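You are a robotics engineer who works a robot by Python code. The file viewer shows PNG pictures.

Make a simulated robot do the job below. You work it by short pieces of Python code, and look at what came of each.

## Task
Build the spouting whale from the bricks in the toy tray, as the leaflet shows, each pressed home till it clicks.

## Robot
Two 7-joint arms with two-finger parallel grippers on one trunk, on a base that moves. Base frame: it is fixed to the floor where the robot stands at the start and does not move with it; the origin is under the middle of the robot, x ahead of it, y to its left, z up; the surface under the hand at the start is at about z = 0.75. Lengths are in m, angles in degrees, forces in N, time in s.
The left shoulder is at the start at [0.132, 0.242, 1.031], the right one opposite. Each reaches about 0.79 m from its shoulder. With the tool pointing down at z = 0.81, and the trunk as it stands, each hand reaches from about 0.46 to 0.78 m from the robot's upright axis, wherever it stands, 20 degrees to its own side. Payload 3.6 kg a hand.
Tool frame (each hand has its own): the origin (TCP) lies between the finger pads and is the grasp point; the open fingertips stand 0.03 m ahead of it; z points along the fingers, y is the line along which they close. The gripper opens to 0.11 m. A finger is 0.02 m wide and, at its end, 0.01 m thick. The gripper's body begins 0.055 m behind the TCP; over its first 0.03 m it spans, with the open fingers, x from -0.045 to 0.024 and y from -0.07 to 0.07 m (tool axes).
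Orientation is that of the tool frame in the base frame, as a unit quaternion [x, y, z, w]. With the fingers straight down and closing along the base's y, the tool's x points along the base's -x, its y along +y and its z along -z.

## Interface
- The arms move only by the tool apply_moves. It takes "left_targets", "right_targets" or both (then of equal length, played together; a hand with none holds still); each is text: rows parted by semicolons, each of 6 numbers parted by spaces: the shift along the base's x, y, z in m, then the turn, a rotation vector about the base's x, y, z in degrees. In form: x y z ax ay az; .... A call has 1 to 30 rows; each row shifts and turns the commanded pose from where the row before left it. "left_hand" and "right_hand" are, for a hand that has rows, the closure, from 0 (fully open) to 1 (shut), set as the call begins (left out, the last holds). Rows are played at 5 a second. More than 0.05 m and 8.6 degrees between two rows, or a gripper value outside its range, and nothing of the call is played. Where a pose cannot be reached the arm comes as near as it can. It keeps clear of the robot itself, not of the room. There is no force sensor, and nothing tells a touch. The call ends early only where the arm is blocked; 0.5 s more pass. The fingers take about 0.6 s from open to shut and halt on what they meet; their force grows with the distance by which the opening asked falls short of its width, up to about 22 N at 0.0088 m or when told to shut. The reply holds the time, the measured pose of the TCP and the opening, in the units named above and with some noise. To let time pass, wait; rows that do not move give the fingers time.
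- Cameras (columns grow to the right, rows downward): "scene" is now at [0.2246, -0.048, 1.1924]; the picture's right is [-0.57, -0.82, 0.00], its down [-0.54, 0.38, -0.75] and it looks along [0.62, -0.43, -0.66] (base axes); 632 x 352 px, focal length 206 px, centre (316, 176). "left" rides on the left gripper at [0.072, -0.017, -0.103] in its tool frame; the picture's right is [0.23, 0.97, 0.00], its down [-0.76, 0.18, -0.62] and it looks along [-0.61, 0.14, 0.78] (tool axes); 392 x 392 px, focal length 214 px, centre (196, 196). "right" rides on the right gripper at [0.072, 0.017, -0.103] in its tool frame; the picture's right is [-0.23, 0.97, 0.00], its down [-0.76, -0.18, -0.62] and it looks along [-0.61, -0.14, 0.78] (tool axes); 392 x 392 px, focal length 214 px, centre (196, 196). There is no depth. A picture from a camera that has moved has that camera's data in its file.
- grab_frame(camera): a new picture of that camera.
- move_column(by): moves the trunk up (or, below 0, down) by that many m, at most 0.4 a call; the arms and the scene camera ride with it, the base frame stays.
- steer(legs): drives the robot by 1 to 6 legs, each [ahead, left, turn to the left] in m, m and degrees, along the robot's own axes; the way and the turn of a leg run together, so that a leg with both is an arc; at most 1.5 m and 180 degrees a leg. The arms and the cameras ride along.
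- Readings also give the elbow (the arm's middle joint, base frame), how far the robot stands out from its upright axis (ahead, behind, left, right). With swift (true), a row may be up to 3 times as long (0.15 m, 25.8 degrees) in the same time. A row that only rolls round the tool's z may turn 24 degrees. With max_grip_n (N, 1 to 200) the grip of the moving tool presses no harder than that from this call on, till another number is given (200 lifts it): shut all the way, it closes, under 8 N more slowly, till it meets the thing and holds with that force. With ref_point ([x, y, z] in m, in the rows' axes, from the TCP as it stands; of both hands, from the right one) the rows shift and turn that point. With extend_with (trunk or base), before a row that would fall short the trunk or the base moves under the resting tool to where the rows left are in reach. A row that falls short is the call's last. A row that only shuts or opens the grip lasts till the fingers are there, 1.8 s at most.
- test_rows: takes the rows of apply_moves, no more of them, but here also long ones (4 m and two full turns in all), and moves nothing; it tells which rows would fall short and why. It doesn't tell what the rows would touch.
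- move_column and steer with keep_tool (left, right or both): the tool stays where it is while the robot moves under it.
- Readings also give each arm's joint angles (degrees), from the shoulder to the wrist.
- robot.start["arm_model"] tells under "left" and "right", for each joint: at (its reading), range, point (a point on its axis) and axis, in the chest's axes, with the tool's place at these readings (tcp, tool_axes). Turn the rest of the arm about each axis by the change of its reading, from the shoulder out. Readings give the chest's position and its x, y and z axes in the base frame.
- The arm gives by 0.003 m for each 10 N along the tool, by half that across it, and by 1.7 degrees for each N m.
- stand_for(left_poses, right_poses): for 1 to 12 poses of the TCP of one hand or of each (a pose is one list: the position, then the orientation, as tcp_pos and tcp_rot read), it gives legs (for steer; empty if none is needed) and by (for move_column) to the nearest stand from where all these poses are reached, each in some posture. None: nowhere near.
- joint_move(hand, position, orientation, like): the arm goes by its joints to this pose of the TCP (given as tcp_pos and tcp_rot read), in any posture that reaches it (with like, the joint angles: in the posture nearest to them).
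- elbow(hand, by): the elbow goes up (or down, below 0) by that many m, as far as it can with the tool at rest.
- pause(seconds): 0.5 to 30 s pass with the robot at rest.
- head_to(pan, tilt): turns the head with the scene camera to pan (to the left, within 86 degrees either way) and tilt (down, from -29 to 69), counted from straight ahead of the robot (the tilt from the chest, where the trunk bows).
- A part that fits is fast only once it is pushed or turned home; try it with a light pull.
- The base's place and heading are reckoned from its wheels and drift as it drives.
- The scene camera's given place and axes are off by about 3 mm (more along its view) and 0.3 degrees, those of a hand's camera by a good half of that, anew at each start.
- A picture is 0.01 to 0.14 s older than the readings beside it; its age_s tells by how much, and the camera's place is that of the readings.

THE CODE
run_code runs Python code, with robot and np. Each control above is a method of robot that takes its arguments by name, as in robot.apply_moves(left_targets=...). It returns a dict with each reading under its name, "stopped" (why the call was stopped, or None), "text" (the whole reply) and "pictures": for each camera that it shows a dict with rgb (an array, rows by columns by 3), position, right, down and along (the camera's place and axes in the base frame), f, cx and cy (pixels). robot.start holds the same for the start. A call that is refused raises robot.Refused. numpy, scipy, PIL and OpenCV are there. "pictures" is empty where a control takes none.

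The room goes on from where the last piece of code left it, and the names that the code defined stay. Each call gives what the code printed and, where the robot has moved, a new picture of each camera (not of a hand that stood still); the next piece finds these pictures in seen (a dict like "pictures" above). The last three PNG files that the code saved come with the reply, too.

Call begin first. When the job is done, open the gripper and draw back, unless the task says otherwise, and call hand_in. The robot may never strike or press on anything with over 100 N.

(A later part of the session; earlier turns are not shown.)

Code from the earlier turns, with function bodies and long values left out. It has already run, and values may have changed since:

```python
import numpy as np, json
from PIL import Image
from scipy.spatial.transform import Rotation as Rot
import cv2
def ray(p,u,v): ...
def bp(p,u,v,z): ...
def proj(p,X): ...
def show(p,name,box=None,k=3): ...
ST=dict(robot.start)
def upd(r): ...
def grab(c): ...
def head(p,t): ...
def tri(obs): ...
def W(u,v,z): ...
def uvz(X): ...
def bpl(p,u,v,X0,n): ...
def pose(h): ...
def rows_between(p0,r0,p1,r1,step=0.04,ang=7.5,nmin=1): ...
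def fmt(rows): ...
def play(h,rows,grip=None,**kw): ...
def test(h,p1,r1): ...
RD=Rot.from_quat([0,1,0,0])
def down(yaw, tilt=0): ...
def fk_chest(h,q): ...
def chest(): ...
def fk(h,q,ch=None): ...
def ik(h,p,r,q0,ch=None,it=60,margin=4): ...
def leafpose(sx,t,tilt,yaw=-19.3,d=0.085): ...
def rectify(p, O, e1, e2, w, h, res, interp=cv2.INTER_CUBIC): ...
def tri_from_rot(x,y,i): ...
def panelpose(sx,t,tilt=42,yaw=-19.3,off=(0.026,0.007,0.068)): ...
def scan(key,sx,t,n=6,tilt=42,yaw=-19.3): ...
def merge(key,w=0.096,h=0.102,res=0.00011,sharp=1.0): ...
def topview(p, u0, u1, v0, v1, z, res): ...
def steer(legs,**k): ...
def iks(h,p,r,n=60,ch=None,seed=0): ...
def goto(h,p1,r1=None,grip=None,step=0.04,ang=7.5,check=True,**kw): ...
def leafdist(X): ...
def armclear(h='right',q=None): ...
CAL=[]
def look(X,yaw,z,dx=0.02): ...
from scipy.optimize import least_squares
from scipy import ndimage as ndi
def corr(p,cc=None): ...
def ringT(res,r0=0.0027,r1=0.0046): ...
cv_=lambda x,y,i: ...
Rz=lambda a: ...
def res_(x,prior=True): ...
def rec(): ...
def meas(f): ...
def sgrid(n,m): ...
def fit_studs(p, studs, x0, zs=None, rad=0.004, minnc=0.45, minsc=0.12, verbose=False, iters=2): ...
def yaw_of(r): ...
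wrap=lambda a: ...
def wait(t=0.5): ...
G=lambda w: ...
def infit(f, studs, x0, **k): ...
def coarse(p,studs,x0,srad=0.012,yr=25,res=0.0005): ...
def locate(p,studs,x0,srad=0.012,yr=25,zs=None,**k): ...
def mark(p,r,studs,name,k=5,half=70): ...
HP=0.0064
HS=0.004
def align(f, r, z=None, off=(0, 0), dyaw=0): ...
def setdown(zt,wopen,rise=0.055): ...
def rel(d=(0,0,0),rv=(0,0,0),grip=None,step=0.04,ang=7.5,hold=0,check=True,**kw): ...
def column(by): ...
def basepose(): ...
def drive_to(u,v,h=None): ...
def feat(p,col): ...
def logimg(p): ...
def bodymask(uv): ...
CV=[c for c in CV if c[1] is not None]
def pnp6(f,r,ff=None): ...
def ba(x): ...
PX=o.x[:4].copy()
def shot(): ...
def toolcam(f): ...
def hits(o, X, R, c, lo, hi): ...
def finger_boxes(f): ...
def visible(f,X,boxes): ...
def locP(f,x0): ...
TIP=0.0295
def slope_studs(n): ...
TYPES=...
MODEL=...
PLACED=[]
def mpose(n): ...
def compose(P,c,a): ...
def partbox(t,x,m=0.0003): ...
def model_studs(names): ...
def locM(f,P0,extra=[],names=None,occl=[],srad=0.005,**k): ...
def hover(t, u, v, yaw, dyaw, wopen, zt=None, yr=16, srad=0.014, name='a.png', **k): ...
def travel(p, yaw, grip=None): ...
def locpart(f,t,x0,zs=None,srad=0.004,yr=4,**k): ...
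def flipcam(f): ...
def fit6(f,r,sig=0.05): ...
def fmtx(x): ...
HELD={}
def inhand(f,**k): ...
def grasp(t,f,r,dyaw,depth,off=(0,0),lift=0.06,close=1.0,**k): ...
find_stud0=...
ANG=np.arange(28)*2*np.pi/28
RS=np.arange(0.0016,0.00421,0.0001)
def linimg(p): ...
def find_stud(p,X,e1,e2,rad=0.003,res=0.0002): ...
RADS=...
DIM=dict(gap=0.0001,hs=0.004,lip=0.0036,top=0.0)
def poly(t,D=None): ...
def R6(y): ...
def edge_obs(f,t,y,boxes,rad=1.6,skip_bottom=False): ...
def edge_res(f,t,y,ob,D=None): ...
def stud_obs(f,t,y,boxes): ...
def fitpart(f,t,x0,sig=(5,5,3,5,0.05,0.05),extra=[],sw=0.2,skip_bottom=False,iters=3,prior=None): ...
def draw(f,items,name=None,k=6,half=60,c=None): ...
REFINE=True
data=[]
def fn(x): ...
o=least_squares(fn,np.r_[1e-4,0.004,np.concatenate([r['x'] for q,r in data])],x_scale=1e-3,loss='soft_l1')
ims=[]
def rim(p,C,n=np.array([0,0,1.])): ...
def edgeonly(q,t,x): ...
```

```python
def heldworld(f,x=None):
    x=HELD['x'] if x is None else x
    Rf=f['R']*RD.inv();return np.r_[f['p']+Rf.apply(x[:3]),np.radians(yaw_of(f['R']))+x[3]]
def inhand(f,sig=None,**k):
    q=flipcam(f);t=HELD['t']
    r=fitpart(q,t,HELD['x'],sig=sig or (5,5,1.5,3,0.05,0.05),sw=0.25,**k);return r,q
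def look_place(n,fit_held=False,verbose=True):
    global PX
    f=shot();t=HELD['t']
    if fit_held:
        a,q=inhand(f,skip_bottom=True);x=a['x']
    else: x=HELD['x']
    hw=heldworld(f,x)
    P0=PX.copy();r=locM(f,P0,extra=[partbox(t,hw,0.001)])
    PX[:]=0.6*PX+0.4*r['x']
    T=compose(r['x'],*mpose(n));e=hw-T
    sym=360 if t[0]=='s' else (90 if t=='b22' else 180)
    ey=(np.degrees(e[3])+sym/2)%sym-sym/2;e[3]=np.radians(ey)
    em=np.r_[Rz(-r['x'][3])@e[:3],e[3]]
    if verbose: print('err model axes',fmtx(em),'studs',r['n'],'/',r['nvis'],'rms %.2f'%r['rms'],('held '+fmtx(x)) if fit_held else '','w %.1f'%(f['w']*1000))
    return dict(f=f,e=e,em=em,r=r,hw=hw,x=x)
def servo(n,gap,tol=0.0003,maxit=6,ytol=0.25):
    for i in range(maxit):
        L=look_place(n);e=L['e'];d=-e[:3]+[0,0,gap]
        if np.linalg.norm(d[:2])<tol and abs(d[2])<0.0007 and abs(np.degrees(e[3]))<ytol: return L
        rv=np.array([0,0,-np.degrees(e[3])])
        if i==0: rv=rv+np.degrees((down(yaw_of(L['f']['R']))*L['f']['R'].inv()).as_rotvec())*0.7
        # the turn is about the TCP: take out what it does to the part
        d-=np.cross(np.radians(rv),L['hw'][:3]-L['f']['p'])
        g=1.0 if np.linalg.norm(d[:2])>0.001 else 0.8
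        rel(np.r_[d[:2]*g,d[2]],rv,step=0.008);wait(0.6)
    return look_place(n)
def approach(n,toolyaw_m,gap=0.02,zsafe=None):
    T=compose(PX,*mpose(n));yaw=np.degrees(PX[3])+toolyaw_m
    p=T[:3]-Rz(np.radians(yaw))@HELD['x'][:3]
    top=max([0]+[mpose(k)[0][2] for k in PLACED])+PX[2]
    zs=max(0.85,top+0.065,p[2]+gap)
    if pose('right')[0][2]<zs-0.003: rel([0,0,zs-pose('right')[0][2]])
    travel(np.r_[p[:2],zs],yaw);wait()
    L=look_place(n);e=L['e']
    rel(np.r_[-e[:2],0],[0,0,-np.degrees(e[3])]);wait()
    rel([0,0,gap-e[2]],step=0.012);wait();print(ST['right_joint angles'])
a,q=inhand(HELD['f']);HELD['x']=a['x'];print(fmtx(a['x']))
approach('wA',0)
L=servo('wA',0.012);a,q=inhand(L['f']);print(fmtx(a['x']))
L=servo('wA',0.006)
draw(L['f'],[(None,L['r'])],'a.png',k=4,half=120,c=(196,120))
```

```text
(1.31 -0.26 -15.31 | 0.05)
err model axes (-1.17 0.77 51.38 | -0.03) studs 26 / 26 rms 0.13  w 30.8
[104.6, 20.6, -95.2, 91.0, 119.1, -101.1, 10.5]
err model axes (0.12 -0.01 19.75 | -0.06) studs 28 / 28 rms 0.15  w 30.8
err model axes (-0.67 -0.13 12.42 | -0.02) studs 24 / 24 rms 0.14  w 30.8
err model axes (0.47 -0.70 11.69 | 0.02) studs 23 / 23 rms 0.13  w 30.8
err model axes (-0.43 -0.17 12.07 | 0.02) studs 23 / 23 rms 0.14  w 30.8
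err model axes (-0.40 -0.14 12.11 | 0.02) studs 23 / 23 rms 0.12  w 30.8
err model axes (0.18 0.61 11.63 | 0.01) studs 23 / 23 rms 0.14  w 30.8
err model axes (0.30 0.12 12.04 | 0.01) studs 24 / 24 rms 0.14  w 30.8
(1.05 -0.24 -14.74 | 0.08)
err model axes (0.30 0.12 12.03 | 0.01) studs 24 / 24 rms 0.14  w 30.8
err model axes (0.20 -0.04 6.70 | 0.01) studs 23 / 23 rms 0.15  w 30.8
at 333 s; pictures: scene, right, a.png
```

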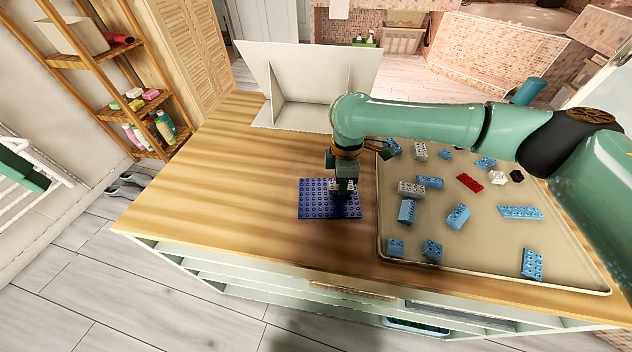

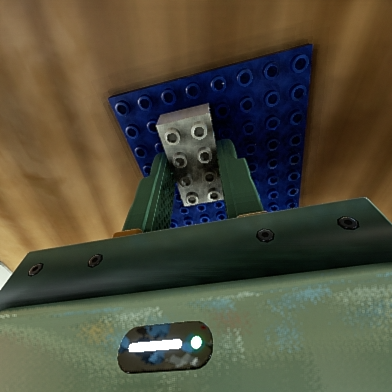

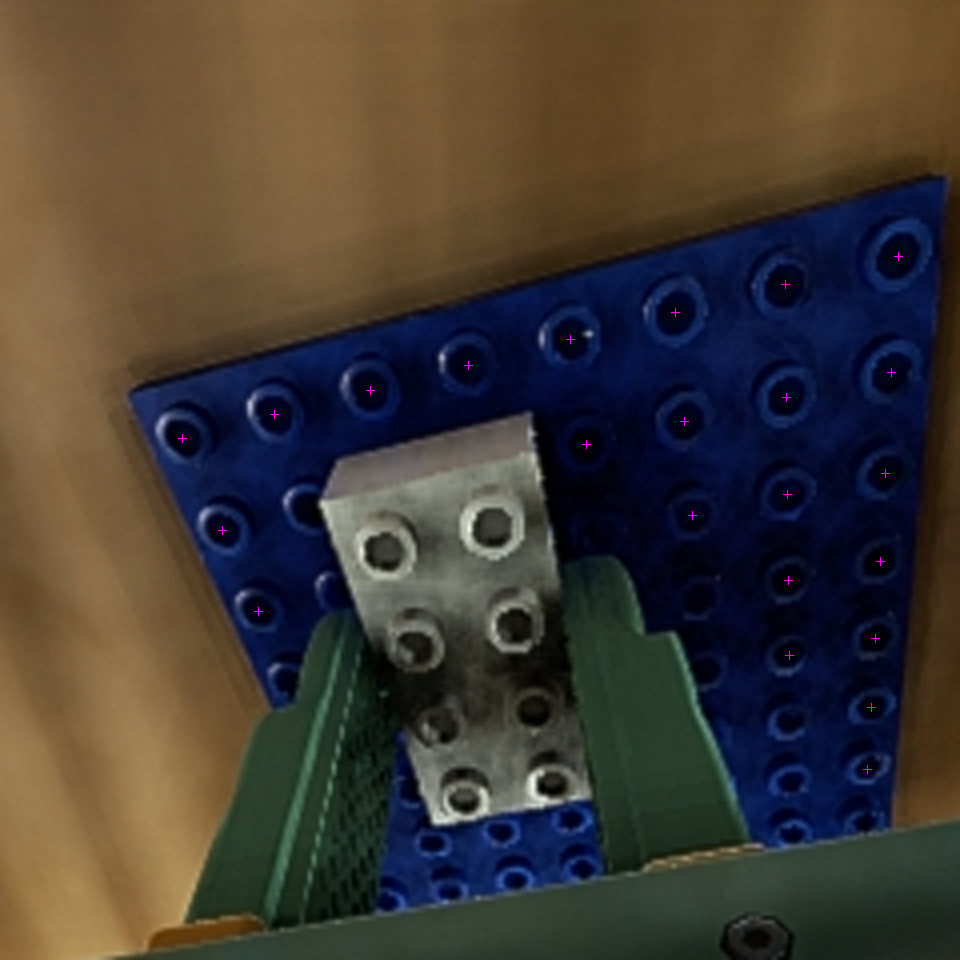

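```python
HELD['x']=a['x'].copy()
L=look_place('wA');g0=L['e'][2];cmd=0;P_before=PX.copy()
for i in range(12):
    rel([0,0,-0.001]);cmd+=0.001;wait()
    L=look_place('wA',fit_held=True,verbose=False)
    tool=(L['f']['p'][2]+HELD['x'][2]-compose(L['r']['x'],*mpose('wA'))[2])
    print('cmd gap %.1f'%((g0-cmd)*1000),'tool gap %.2f'%(tool*1000),'part',fmtx(L['em']),'held',fmtx(L['x']),'F~%.0f'%((tool-(g0-cmd))/0.0003))
show(L['f'],'a.png',(100,40,300,240),5)
```

```text
err model axes (-0.04 -0.02 7.26 | 0.04) studs 23 / 23 rms 0.15  w 30.8
cmd gap 6.3 tool gap 6.13 part (-1.00 0.04 6.12 | 0.03) held (1.08 -0.25 -14.76 | 0.11) F~-0
cmd gap 5.3 tool gap 4.84 part (-0.82 0.02 4.82 | 0.06) held (1.07 -0.24 -14.76 | 0.11) F~-1
cmd gap 4.3 tool gap 4.18 part (-0.70 -0.45 4.19 | 0.08) held (1.07 -0.22 -14.73 | 0.13) F~-0
cmd gap 3.3 tool gap 3.30 part (0.14 -0.01 3.35 | 0.08) held (1.05 -0.23 -14.70 | 0.11) F~0
cmd gap 2.3 tool gap 3.05 part (0.18 0.00 3.08 | 0.06) held (1.06 -0.22 -14.71 | 0.09) F~3
cmd gap 1.3 tool gap 3.04 part (0.20 0.00 3.04 | 0.07) held (1.07 -0.23 -14.74 | 0.09) F~6
cmd gap 0.3 tool gap 2.97 part (0.20 -0.00 2.97 | 0.07) held (1.07 -0.23 -14.74 | 0.10) F~9
cmd gap -0.7 tool gap 2.87 part (0.19 -0.02 2.87 | 0.07) held (1.06 -0.24 -14.74 | 0.09) F~12
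cmd gap -1.7 tool gap 2.78 part (0.16 -0.01 2.79 | 0.04) held (1.04 -0.24 -14.73 | 0.08) F~15
cmd gap -2.7 tool gap 2.73 part (0.20 0.01 2.73 | 0.06) held (1.06 -0.23 -14.74 | 0.08) F~18
cmd gap -3.7 tool gap 2.62 part (0.20 0.00 2.60 | 0.05) held (1.06 -0.25 -14.76 | 0.08) F~21
cmd gap -4.7 tool gap 2.53 part (0.17 0.10 2.57 | -0.03) held (1.04 -0.26 -14.70 | 0.04) F~24
at 344 s; pictures: scene, right, a.png
```

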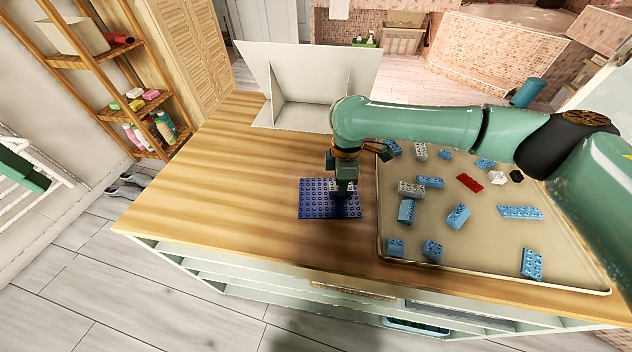

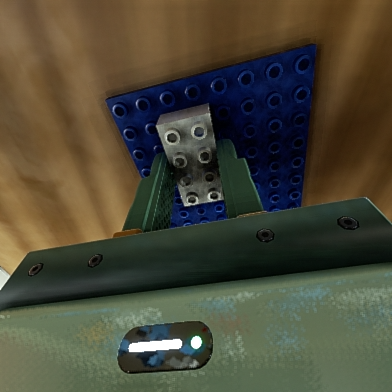

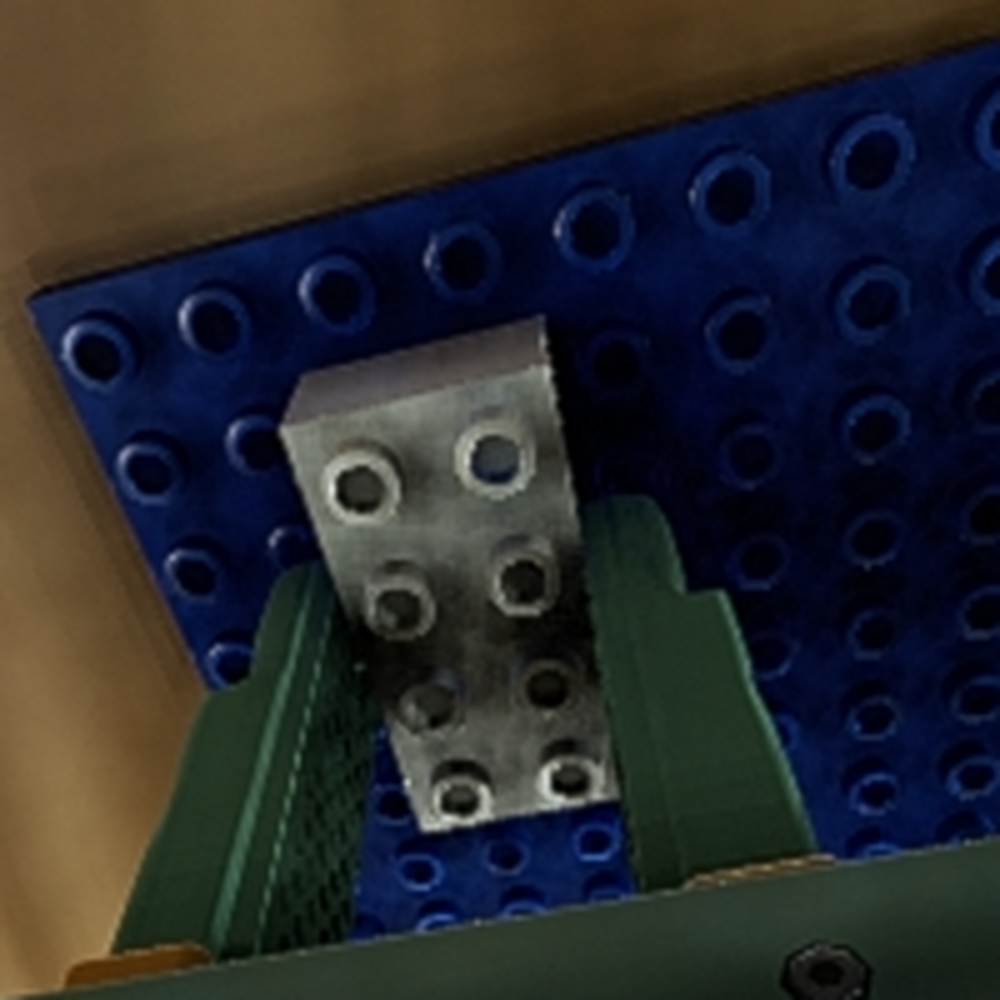

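```python
for i in range(8):
    rel([0,0,-0.001]);cmd+=0.001;wait()
    L=look_place('wA',fit_held=True,verbose=False)
    tool=(L['f']['p'][2]+HELD['x'][2]-compose(L['r']['x'],*mpose('wA'))[2])
    print('cmd gap %.1f'%((g0-cmd)*1000),'tool gap %.2f'%(tool*1000),'part',fmtx(L['em']),'held',fmtx(L['x']),'F~%.0f'%((tool-(g0-cmd))/0.0003))
    if L['e'][2]<0.0007 or L['x'][2]-HELD['x'][2]>0.002: break
show(L['f'],'a.png',(100,40,300,240),5)
```

```text
cmd gap -5.7 tool gap 2.51 part (0.17 0.12 2.58 | -0.00) held (1.03 -0.24 -14.67 | 0.07) F~27
cmd gap -6.7 tool gap 2.45 part (0.12 0.11 2.54 | -0.02) held (1.03 -0.24 -14.66 | 0.05) F~31
cmd gap -7.7 tool gap -0.06 part (0.15 0.09 0.03 | 0.01) held (1.02 -0.23 -14.65 | 0.04) F~26
at 347 s; pictures: scene, a.png
```

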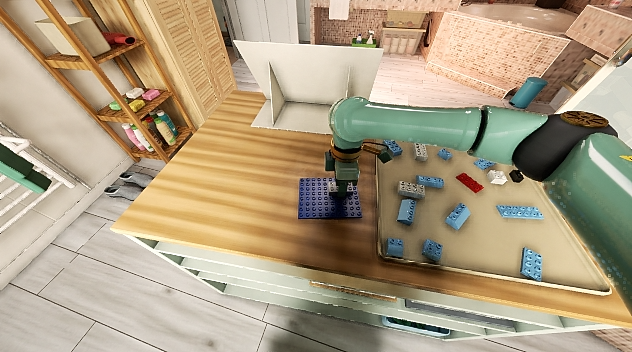

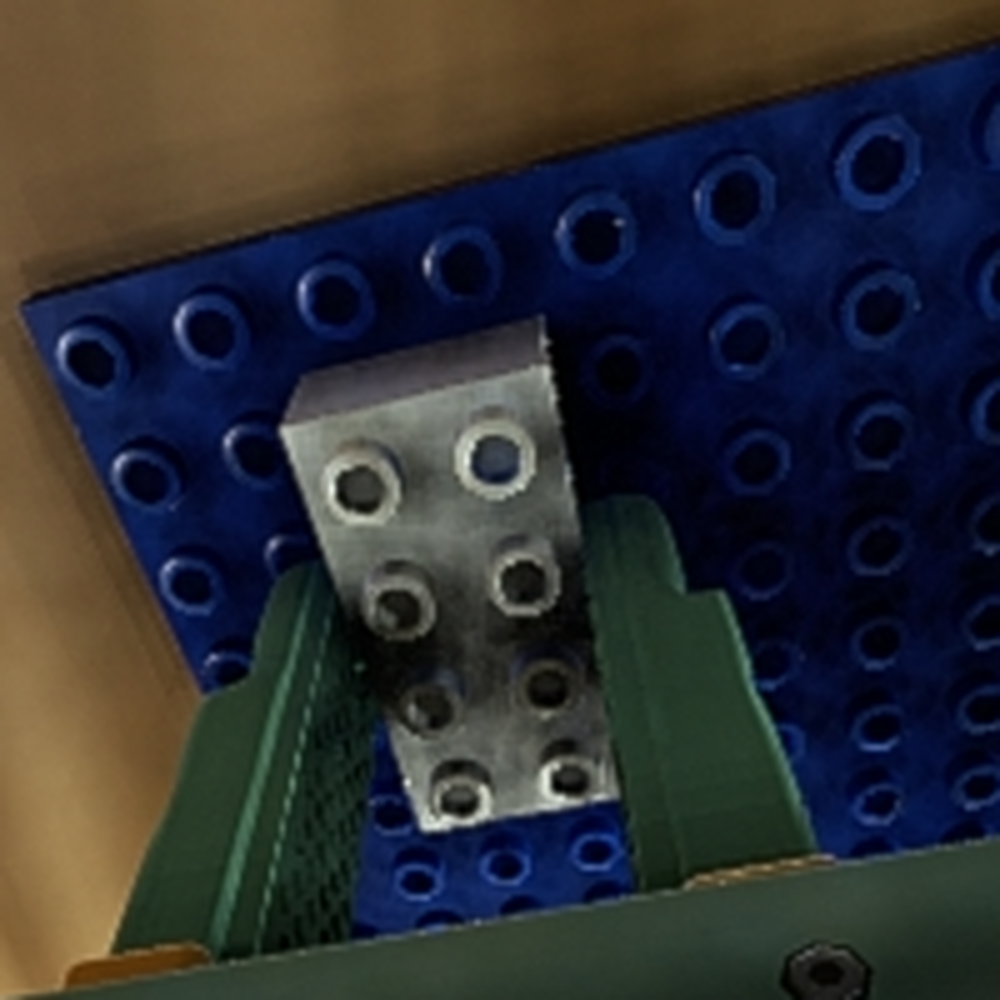

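```python
def check(names=None,f=None,img='c.png',k=4):
    # each part's own height and place against the base plate and the other parts
    f=f or shot();r=locM(f,PX);out=[]
    for n in (names or PLACED[-1:]):
        t=MODEL[n][0];rr=locM(f,r['x'],names=[m for m in PLACED if m!=n],occl=[n],srad=0);T=compose(rr['x'],*mpose(n))
        others=[partbox(MODEL[m][0],compose(rr['x'],*mpose(m)),0.0008) for m in PLACED if m!=n]
        a=fitpart(f,t,T,sig=(0.15,0.15,5,0.2,0.05,0.05),extra=others,skip_bottom=True)
        b=fitpart(f,t,T,sig=(3,3,5,3,3,3),extra=others,skip_bottom=True)
        e=b['y']-np.r_[T,0,0];e[:3]=Rz(-rr['x'][3])@e[:3]
        print(n,'height over seat %.2f'%((a['x'][2]-T[2])*1000),'free fit',fmtx(e),'studs',a['n'],'edges',a['ne'],'ref',rr['n']);out.append((t,a))
    if img: draw(f,out+[(None,r)],img,k=k,half=110,c=proj(f,PX[:3]+[0,0,0.02]))
    print('plate',fmtx(r['x']));return f
def release(over,wopen,rise=0.05):
    if over>0: rel([0,0,over],step=0.003);wait()
    rel(grip=G(wopen),hold=3)
    rel([0,0,0.012],step=0.004);rel([0,0,rise-0.012],step=0.015);wait()
release(0.0072,0.044);PLACED.append('wA')
rel(grip=0,hold=2);check();print(fmtx(P_before))
```

```text
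wA height over seat 0.38 free fit (0.05 -0.04 0.27 | -0.09 -0.23 -0.05) studs 8 edges 47 ref 59
plate (739.50 -703.22 760.53 | -98.10)
(739.39 -703.84 760.96 | -98.10)
at 353 s; pictures: scene, right, c.png
```

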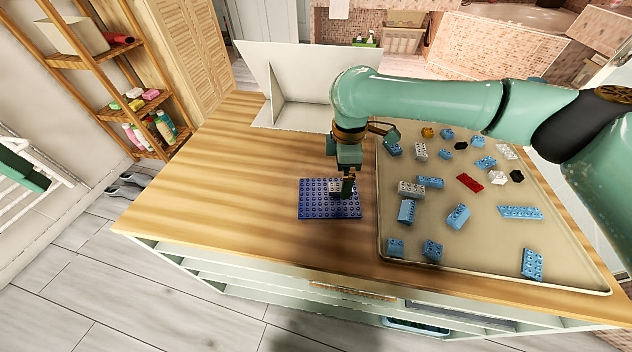

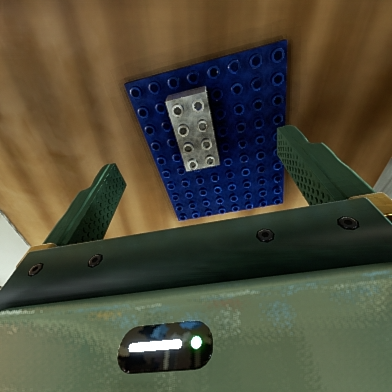

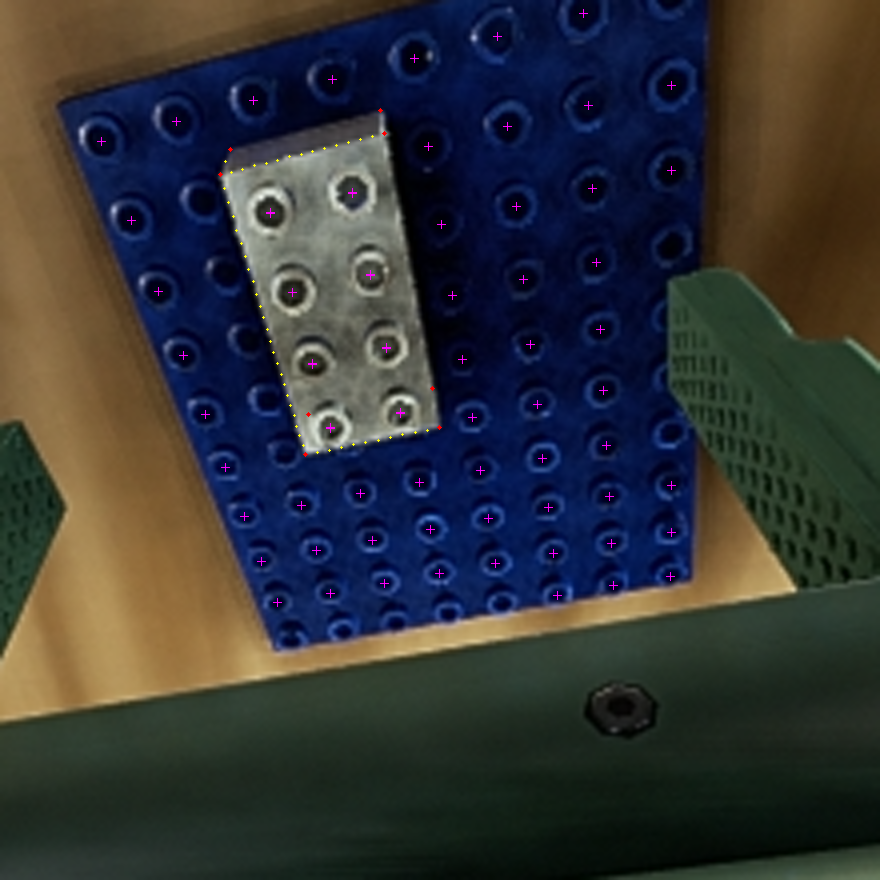

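```python
def grasp(t,f,r,dyaw,depth,off=(0,0),lift=0.06,close=1.0,**k):
    def again(r,first=False):
        f=shot();r0=locpart(f,t,r['x'],**k) if t!='b12' else None
        x=r0['x'] if r0 is not None and np.linalg.norm(r0['x'][:3]-r['x'][:3])<0.005 else r['x']
        a=fitpart(f,t,x,sig=(5,5,1.5,5,0.05,0.05));return f,a
    align(f,r,off=off,dyaw=dyaw);wait()
    f,r=again(r)
    align(f,r,z=r['x'][2]+TIP-depth+0.004,off=off,dyaw=dyaw);wait()
    f,r=again(r)
    align(f,r,z=r['x'][2]+TIP-depth,off=off,dyaw=dyaw);wait()
    f,r=again(r)
    Rf=(f['R']*RD.inv());x=np.r_[Rf.inv().apply(r['x'][:3]-f['p']),np.radians(wrap(np.degrees(r['x'][3])-yaw_of(f['R'])))]
    print('before closing',fmtx(x),'depth %.2f'%((x[2]+TIP)*1000))
    rel(grip=close,hold=3);w=ST['right_width']
    HELD.update(t=t,x=x.copy(),x0=x.copy(),f0=f)
    HELD['x'][1]=0;HELD['x'][3]=np.radians(-dyaw)
    rel([0,0,0.004]);rel([0,0,lift-0.004],step=0.015);wait()
    f2=shot();a,q=inhand(f2);b,_=inhand(f2,sig=(5,5,3,3,5,5));HELD['x']=a['x'];HELD['f']=f2
    print('width',w,f2['w'],'in hand',fmtx(a['x']),'6dof',fmtx(b['y']),'n',a['n'],a['ne'],'rms %.2f %.2f'%(a['rms'],a['erms']))
    return draw(q,[(t,a)],'g.png',k=4,half=85)
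f,r=hover('b24',0.89,-0.207,70.7,90,0.08)
```

```text
b24 uvz [ 0.8776 -0.2047  0.7772] yaw 65.9 n 8 rms 0.13 sc 0.46 [121.8, 48.2, -114.2, 105.2, 122.6, -89.5, 90.0]
at 358 s; pictures: scene, right, a.png
```

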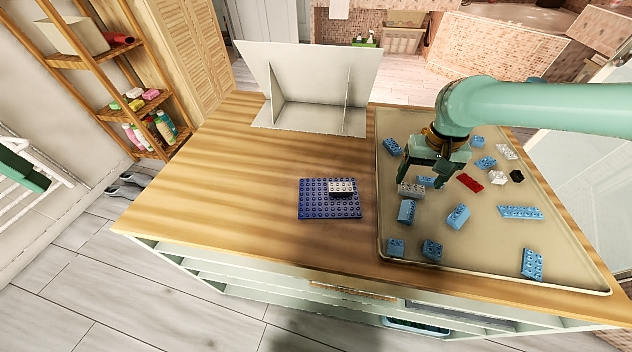

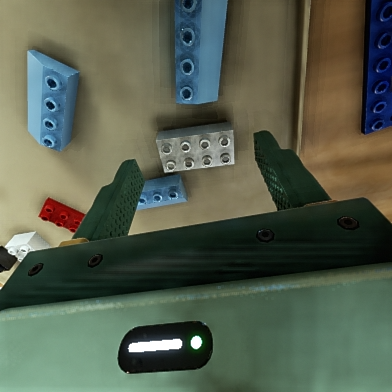

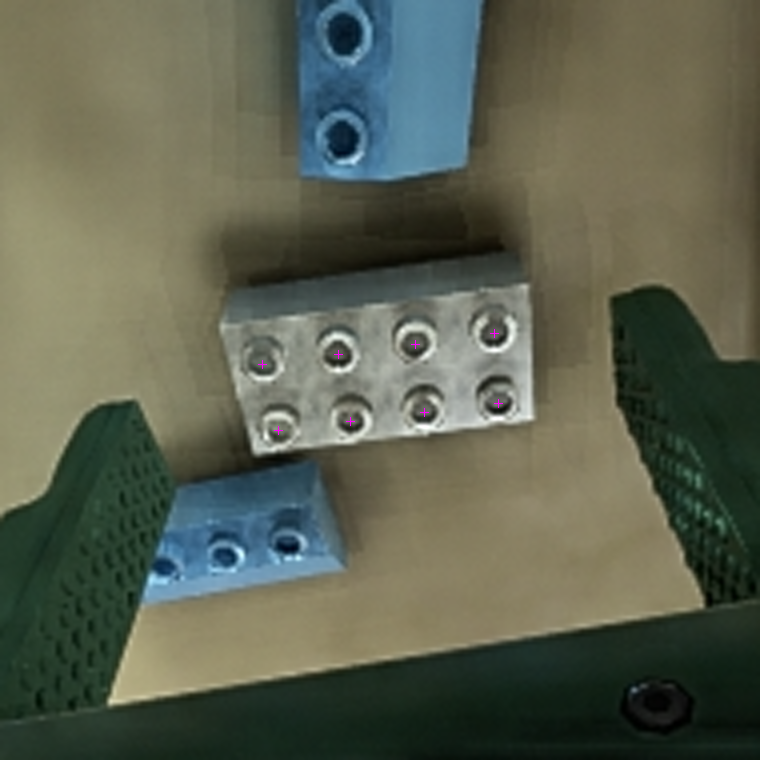

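```python
def servo(n,gap,side=(0,0),tol=0.0004,maxit=5,ytol=0.25,verbose=False):
    for i in range(maxit+1):
        L=look_place(n,verbose=verbose);e=L['e'];d=-e[:3]+[0,0,gap]+Rz(PX[3])@np.r_[side,0]
        if i==maxit or (np.linalg.norm(d[:2])<tol and abs(d[2])<0.0008 and abs(np.degrees(e[3]))<ytol): break
        rv=np.array([0,0,-np.degrees(e[3])])
        if i==0 and gap>0.008: rv=rv+np.degrees((down(yaw_of(L['f']['R']))*L['f']['R'].inv()).as_rotvec())*0.7
        d-=np.cross(np.radians(rv),L['hw'][:3]-L['f']['p'])
        g=1.0 if np.linalg.norm(d[:2])>0.0012 else 0.7
        rel(np.r_[d[:2]*g,d[2]],rv,step=0.006);wait(0.6)
    print('servo',i,fmtx(L['em']),'studs',L['r']['n'],'/',L['r']['nvis'],'rms %.2f'%L['r']['rms']);return L
def approach(n,toolyaw_m,gap=0.03,side=(0,0)):
    T=compose(PX,*mpose(n));yaw=np.degrees(PX[3])+toolyaw_m
    p=T[:3]-Rz(np.radians(yaw))@HELD['x'][:3]
    top=max([0]+[mpose(k)[0][2] for k in PLACED])+PX[2]
    zs=max(0.85,top+0.065,p[2]+gap)
    if pose('right')[0][2]<zs-0.003: rel([0,0,zs-pose('right')[0][2]])
    travel(np.r_[p[:2],zs],yaw);wait()
    L=look_place(n);a,q=inhand(L['f']);print('in hand now',fmtx(a['x']),ST['right_joint angles'])
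    assert np.linalg.norm(a['x'][:3]-HELD['x'][:3])<0.0018
    HELD['x']=(HELD['x']+a['x'])/2
    return servo(n,gap,side,tol=0.0006)
def press(n,fmax=50,slipmax=0.002,lead=0.0045,free=0.0035,pull=True):
    L=look_place(n,fit_held=True,verbose=False);x0=L['x'].copy();x1=HELD['x']
    tg=lambda L:L['f']['p'][2]+x1[2]-compose(L['r']['x'],*mpose(n))[2]
    cg=tg(L);log=[]
    for i in range(30):
        F=(tg(L)-cg)/0.0003;slip=L['x'][2]-x0[2]
        log.append('%.1f/%.0fN'%(L['e'][2]*1000,F))
        if L['e'][2]<0.0011 or F>fmax or slip>slipmax: break
        dz=0.001 if F<5 else 0.0015
        d=np.zeros(3)
        if pull and F<2 and L['e'][2]>free and np.linalg.norm(L['e'][:2])>0.0004: d[:2]=-0.6*L['e'][:2]
        d[2]=-dz;rel(d);cg-=dz;wait();L=look_place(n,fit_held=True,verbose=False)
    print(' '.join(log));print('end',fmtx(L['em']),'slip %.2f'%(slip*1000),'held',fmtx(L['x']))
    L['over']=max(0,tg(L)-cg);L['ok']=L['e'][2]<0.0011
    return L
_=grasp('b24',f,r,90,0.0152)
L=approach('wB',-90,gap=0.028,side=(0,0.0018))
L=servo('wB',0.0075,side=(0,0.0015))
draw(L['f'],[(None,L['r'])],'a.png',k=4,half=120,c=(196,120))
```

```text
before closing (-0.31 -0.78 -14.55 | -90.01) depth 14.95
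width 0.0627 0.0627 in hand (-0.39 -0.27 -14.36 | -89.90) 6dof (-0.35 -0.28 -14.39 | -89.91 -0.74 0.08) n 8 77 rms 0.19 0.26
err model axes (0.54 0.67 55.54 | -0.06) studs 39 / 39 rms 0.14  w 62.7
in hand now (-0.72 -0.25 -13.89 | -89.90) [120.2, 20.8, -108.7, 99.7, 126.6, -88.6, 100.0]
servo 1 (-0.43 1.56 28.09 | -0.05) studs 41 / 41 rms 0.14
servo 1 (-0.03 1.53 7.51 | -0.02) studs 40 / 40 rms 0.17
at 372 s; pictures: scene, right, g.png, a.png
```

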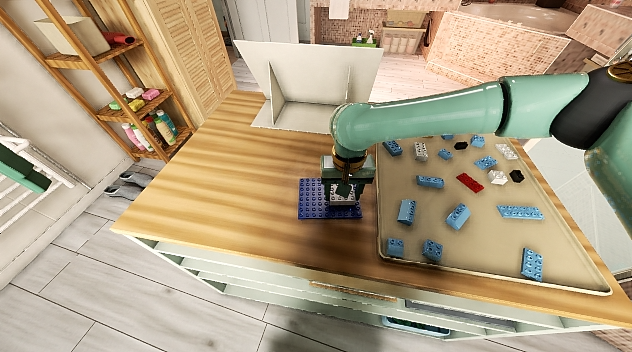

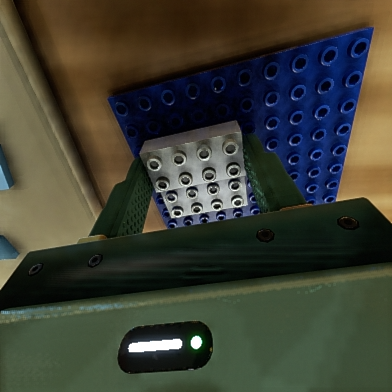

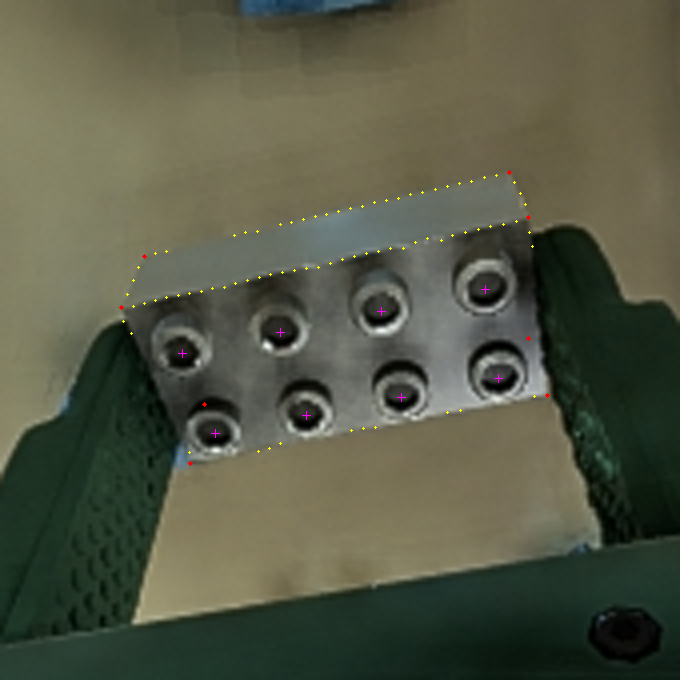

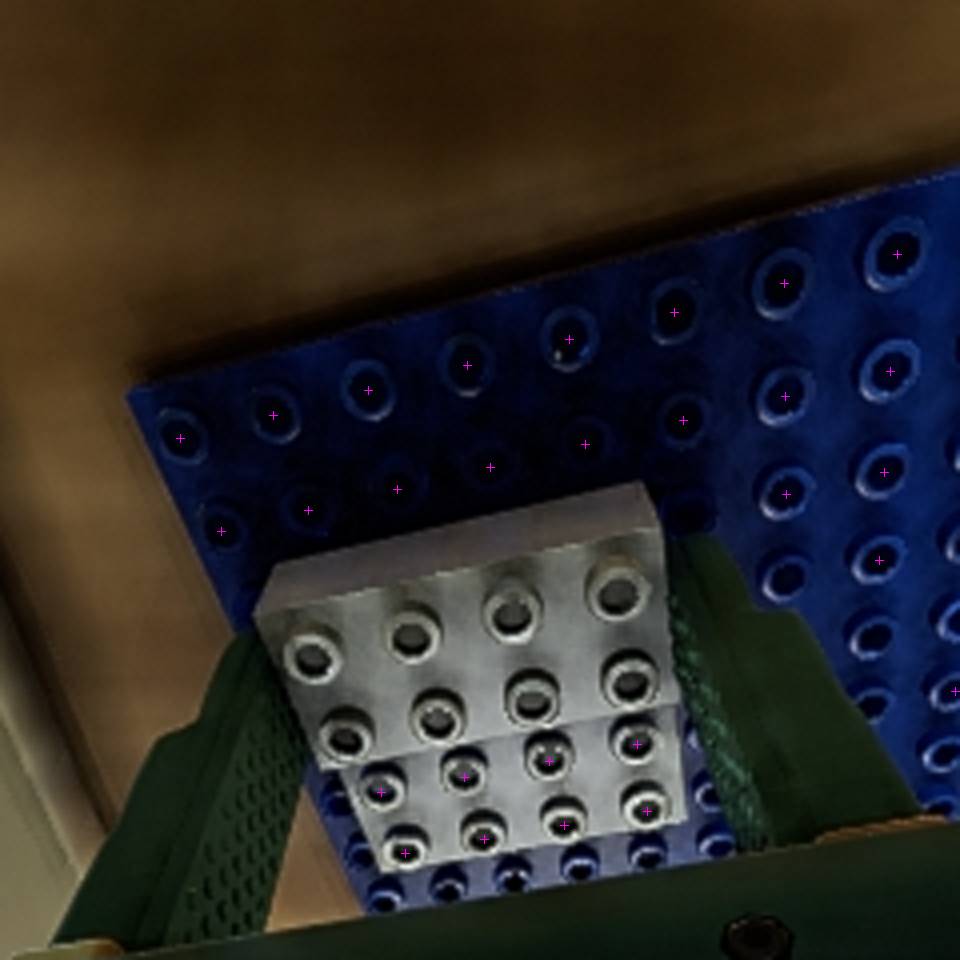

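```python
L=servo('wB',0.006,side=(0,0.0003))
L=press('wB')
if L['ok']:
    release(L['over']-0.0004,0.076);PLACED.append('wB');rel(grip=0,hold=2);check(['wA','wB'])
```

```text
servo 1 (0.06 0.05 6.62 | -0.04) studs 36 / 36 rms 0.20
6.8/0N 5.7/-0N 4.4/-1N 3.6/-1N 3.0/1N 3.0/4N 2.7/6N 2.7/11N 2.6/16N 2.5/21N 2.3/25N -0.3/22N
end (-0.01 -0.14 -0.32 | -0.03) slip -0.09 held (-0.75 -0.30 -14.03 | -89.93)
wA height over seat -0.01 free fit (-0.10 -0.05 -0.01 | -0.20 0.44 -0.19) studs 8 edges 22 ref 49
wB height over seat 0.39 free fit (0.11 0.13 0.55 | 0.01 0.95 -0.01) studs 8 edges 49 ref 49
plate (739.02 -703.93 761.38 | -97.99)
at 389 s; pictures: scene, right, c.png
```

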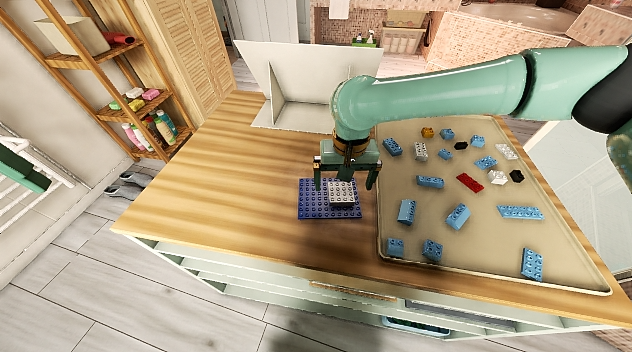

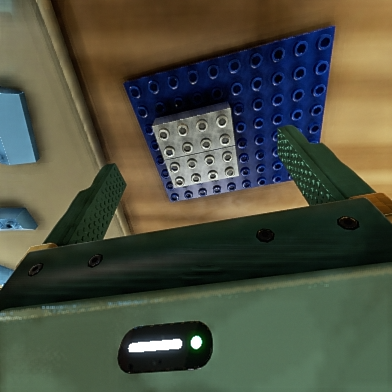

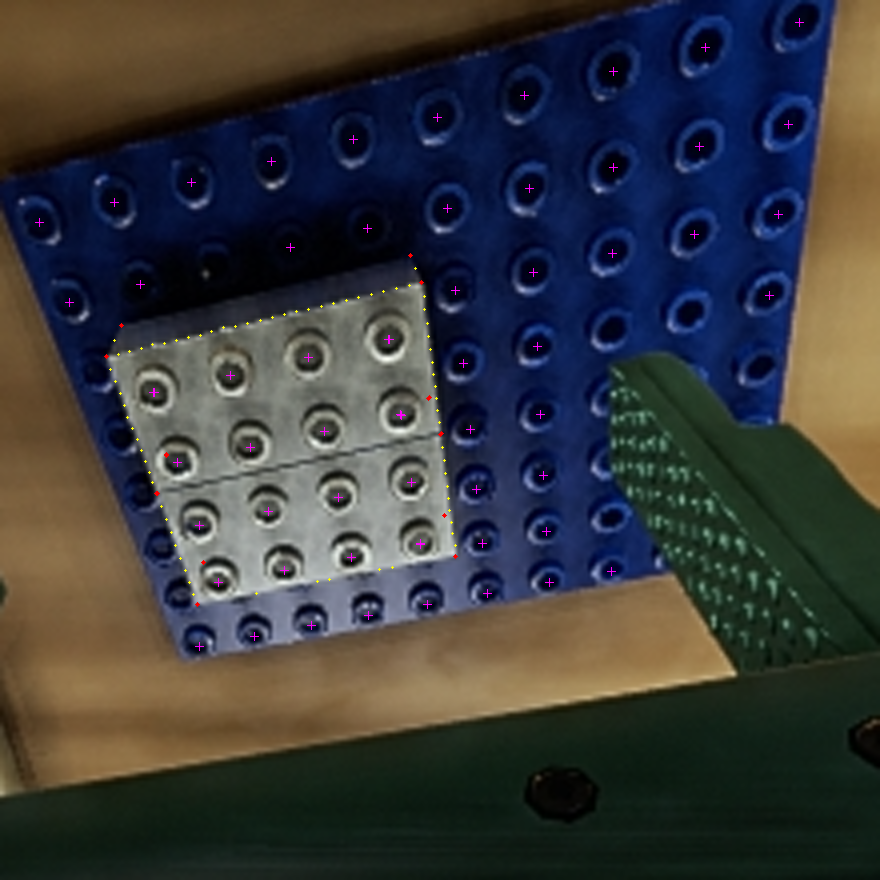

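```python
f,r=hover('b24',0.728,-0.157,160.7,90,0.08);print(armclear())
```

```text
b24 uvz [ 0.7164 -0.1589  0.7793] yaw 160.9 n 8 rms 0.09 sc 0.59 [102.2, 32.0, -84.3, 49.6, 120.0, -109.2, -27.8]
0.19169552450181612
at 394 s; pictures: scene, right, a.png
```

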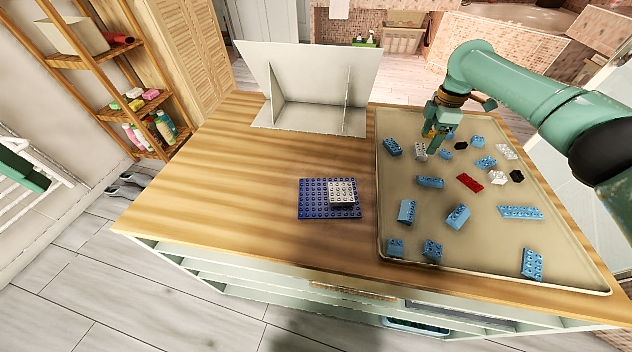

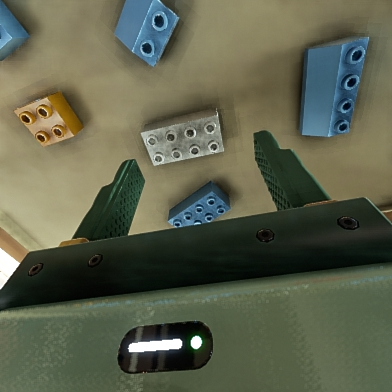

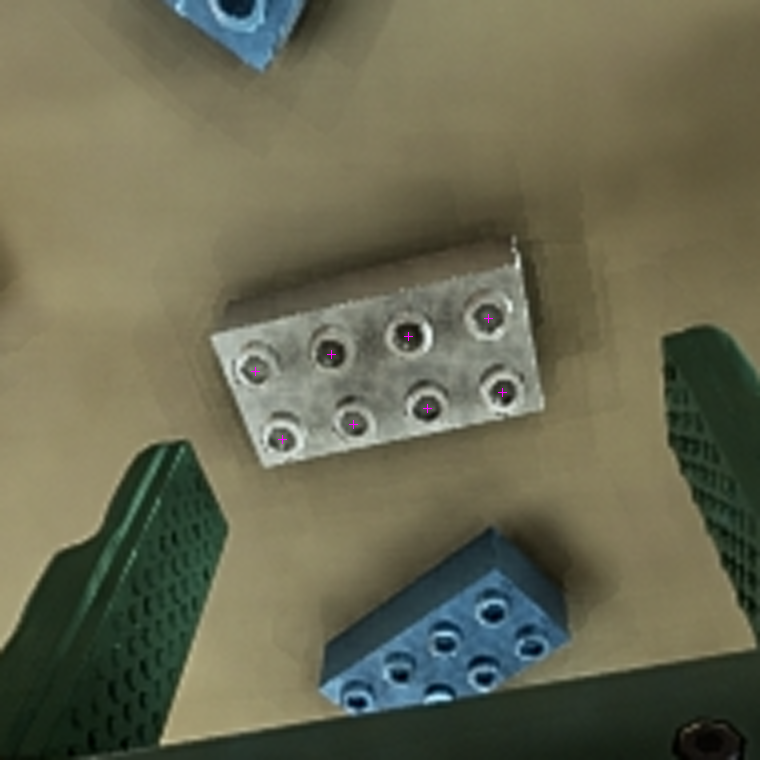

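```python
_=grasp('b24',f,r,90,0.0152)
L=approach('wC',0,gap=0.028,side=(0.0018,0))
L=servo('wC',0.0075,side=(0.0015,0))
L=servo('wC',0.006,side=(0.0003,0))
draw(L['f'],[(None,L['r'])],'a.png',k=3,half=120,c=(196,120))
```

```text
before closing (0.03 -0.09 -13.68 | -89.98) depth 15.82
width 0.0627 0.0627 in hand (0.50 -0.22 -13.86 | -90.16) 6dof (0.53 -0.25 -13.86 | -89.89 -0.38 0.62) n 8 78 rms 0.15 0.19
err model axes (-1.33 -1.41 56.04 | -0.38) studs 32 / 33 rms 0.12  w 62.7
in hand now (0.36 -0.23 -13.58 | -90.12) [108.0, 14.1, -93.7, 90.0, 123.8, -104.2, 17.2]
servo 3 (1.36 0.18 27.80 | 0.14) studs 29 / 29 rms 0.14
servo 1 (1.56 -0.02 7.80 | 0.10) studs 31 / 33 rms 0.17
servo 3 (0.15 0.12 6.46 | 0.11) studs 38 / 38 rms 0.19
at 413 s; pictures: scene, right, g.png, a.png
```

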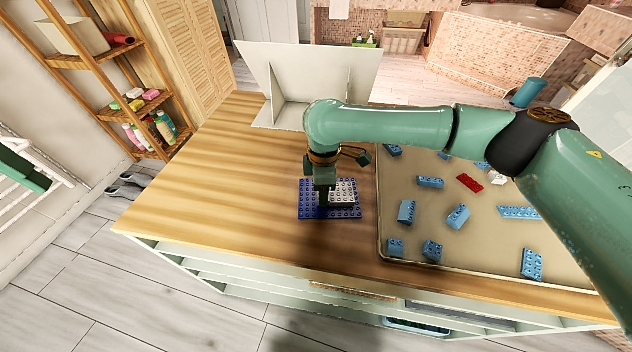

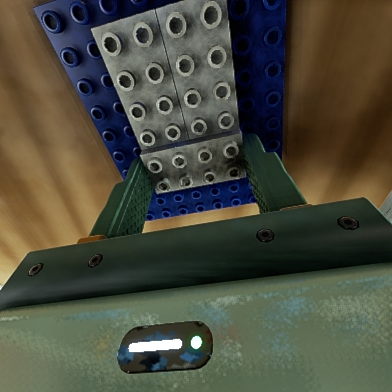

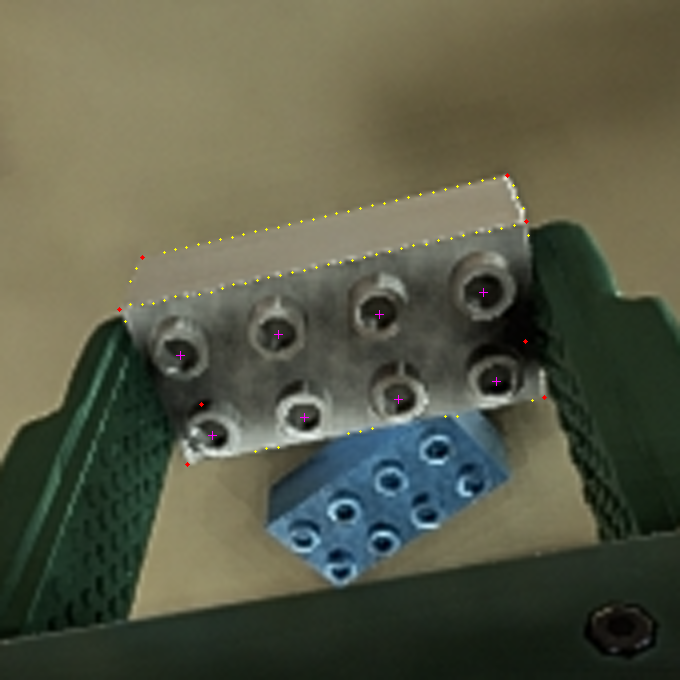

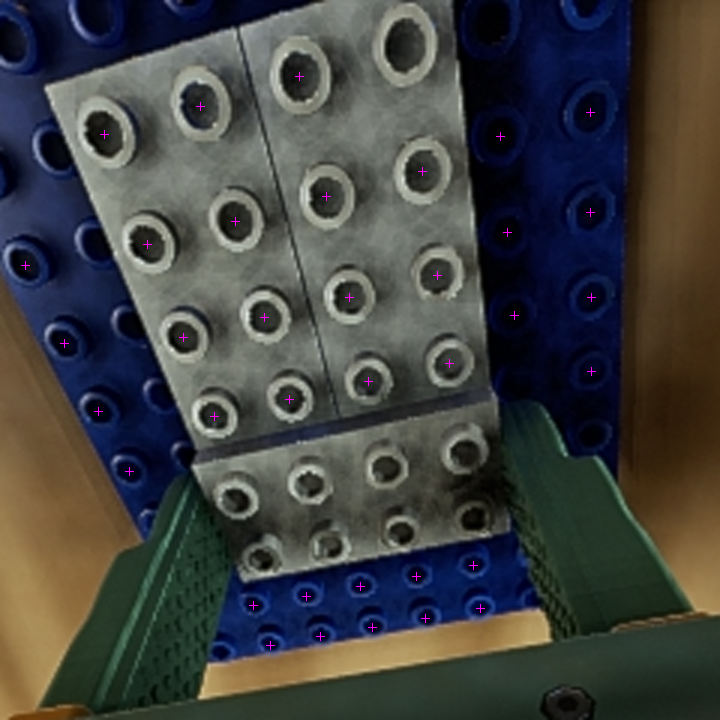

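```python
L=press('wC')
if L['ok']:
    release(L['over']-0.0004,0.076);PLACED.append('wC');rel(grip=0,hold=2);check(['wC'],k=3)
    f,r=hover('b22',1.036,-0.18,145,0,0.048,yr=30)
```

```text
6.9/0N 5.6/-1N 4.8/0N 3.8/0N 3.3/2N 3.2/5N 3.2/9N 2.9/14N 3.0/19N 2.8/24N 2.8/28N 2.5/32N -1.3/28N
end (0.82 0.01 -1.26 | 0.01) slip -1.05 held (0.99 -0.24 -14.36 | -90.02)
wC height over seat 0.10 free fit (-0.03 0.00 0.25 | -0.02 0.47 -0.13) studs 8 edges 45 ref 51
plate (739.13 -705.17 760.82 | -97.66)
b22 uvz [ 1.0381 -0.1774  0.7787] yaw 142.6 n 4 rms 0.07 sc 0.60 [131.7, 62.4, -123.6, 139.0, 115.6, -88.9, 124.9]
at 436 s; pictures: scene, right, c.png, a.png
```

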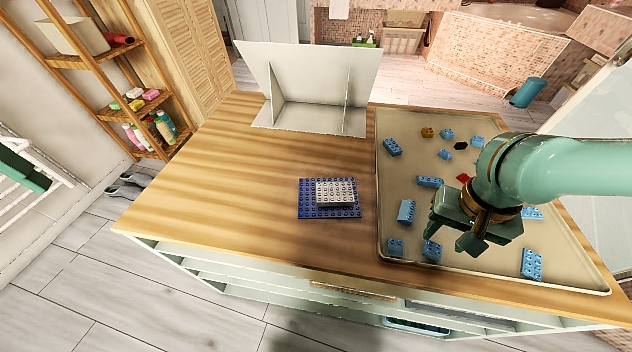

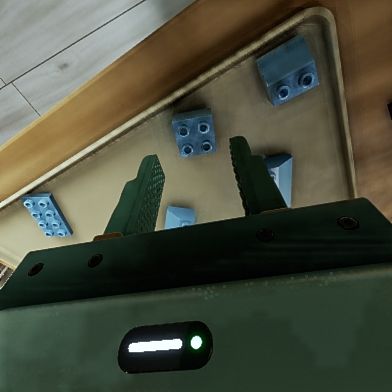

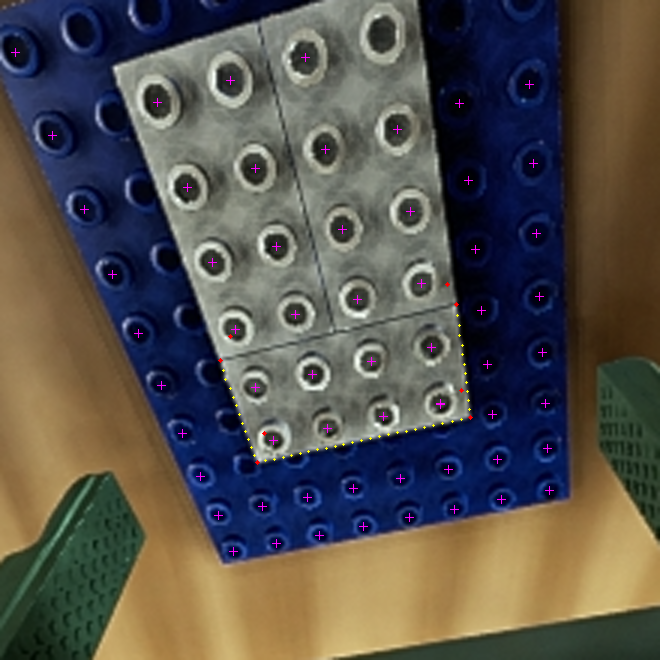

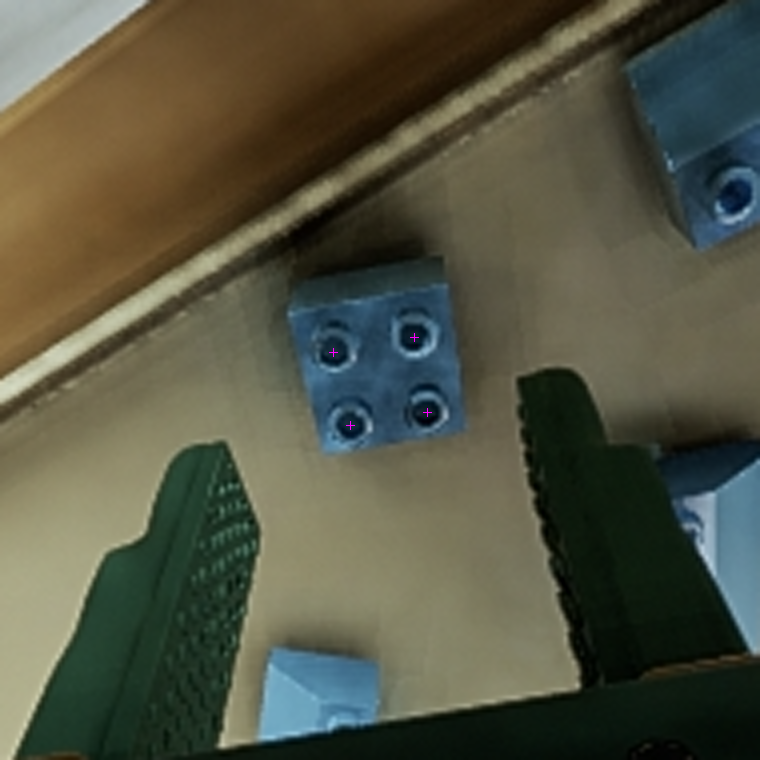

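```python
def press(n,fmax=50,slipmax=0.002,free=0.0035,pull=True):
    t=HELD['t'];x1=HELD['x']
    def look():
        L=look_place(n,verbose=False);q=flipcam(L['f'])
        G_,UV=stud_obs(q,t,np.r_[x1,0,0],finger_boxes(q))
        # slip along the fingers, from the studs' shift in the picture
        if len(G_):
            fn=lambda z:(proj(q,x1[:3]+[0,0,z[0]]+G_@Rz(x1[3]).T)-UV).ravel()
            L['dz']=least_squares(fn,[0.],x_scale=1e-3,loss='soft_l1',f_scale=0.3).x[0]
        else: L['dz']=np.nan
        return L
    L=look();dz0=L['dz'];cg=L['e'][2];log=[]
    for i in range(30):
        F=(L['e'][2]-cg)/0.0003;slip=np.nan_to_num(L['dz']-dz0);gap=L['e'][2]+slip
        log.append('%.1f/%.0fN'%(gap*1000,F))
        if gap<0.0011 or F>fmax or slip>slipmax: break
        dz=0.001 if F<5 else 0.0015
        d=np.zeros(3)
        if pull and F<2 and gap>free and np.linalg.norm(L['e'][:2])>0.0004: d[:2]=-0.6*L['e'][:2]
        d[2]=-dz;rel(d);cg-=dz;wait();L=look()
    print(' '.join(log));print('end',fmtx(L['em']),'slip %.2f'%(slip*1000))
    L['over']=max(0,L['e'][2]-cg);L['ok']=gap<0.0011
    return L
def finish(n,L,wopen,also=[],k=3):
    release(L['over']-0.0004,wopen);PLACED.append(n);HELD.clear();rel(grip=0,hold=2);return check([n]+also,k=k)
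_=grasp('b22',f,r,0,0.0152)
L=approach('t1',0,gap=0.028,side=(0.0018,0))
L=servo('t1',0.0075,side=(0.0015,0))
L=servo('t1',0.006,side=(0.0003,0))
draw(L['f'],[(None,L['r'])],'a.png',k=3,half=120,c=(196,120))
```

```text
before closing (0.27 -0.50 -14.98 | 0.59) depth 14.52
width 0.0307 0.0307 in hand (0.31 -0.36 -15.02 | -0.11) 6dof (0.42 -0.38 -15.14 | 0.03 0.36 0.51) n 4 39 rms 0.19 0.19
err model axes (-3.58 1.86 52.91 | -0.09) studs 35 / 36 rms 0.14  w 30.7
in hand now (0.10 -0.37 -14.89 | 0.04) [108.7, 8.5, -94.9, 85.8, 124.5, -103.5, 17.7]
servo 2 (1.50 0.24 27.96 | -0.06) studs 31 / 31 rms 0.16
servo 5 (1.35 -0.02 7.92 | -0.08) studs 30 / 32 rms 0.16
servo 3 (0.32 -0.17 6.03 | -0.06) studs 30 / 31 rms 0.11
at 460 s; pictures: scene, right, g.png, a.png
```

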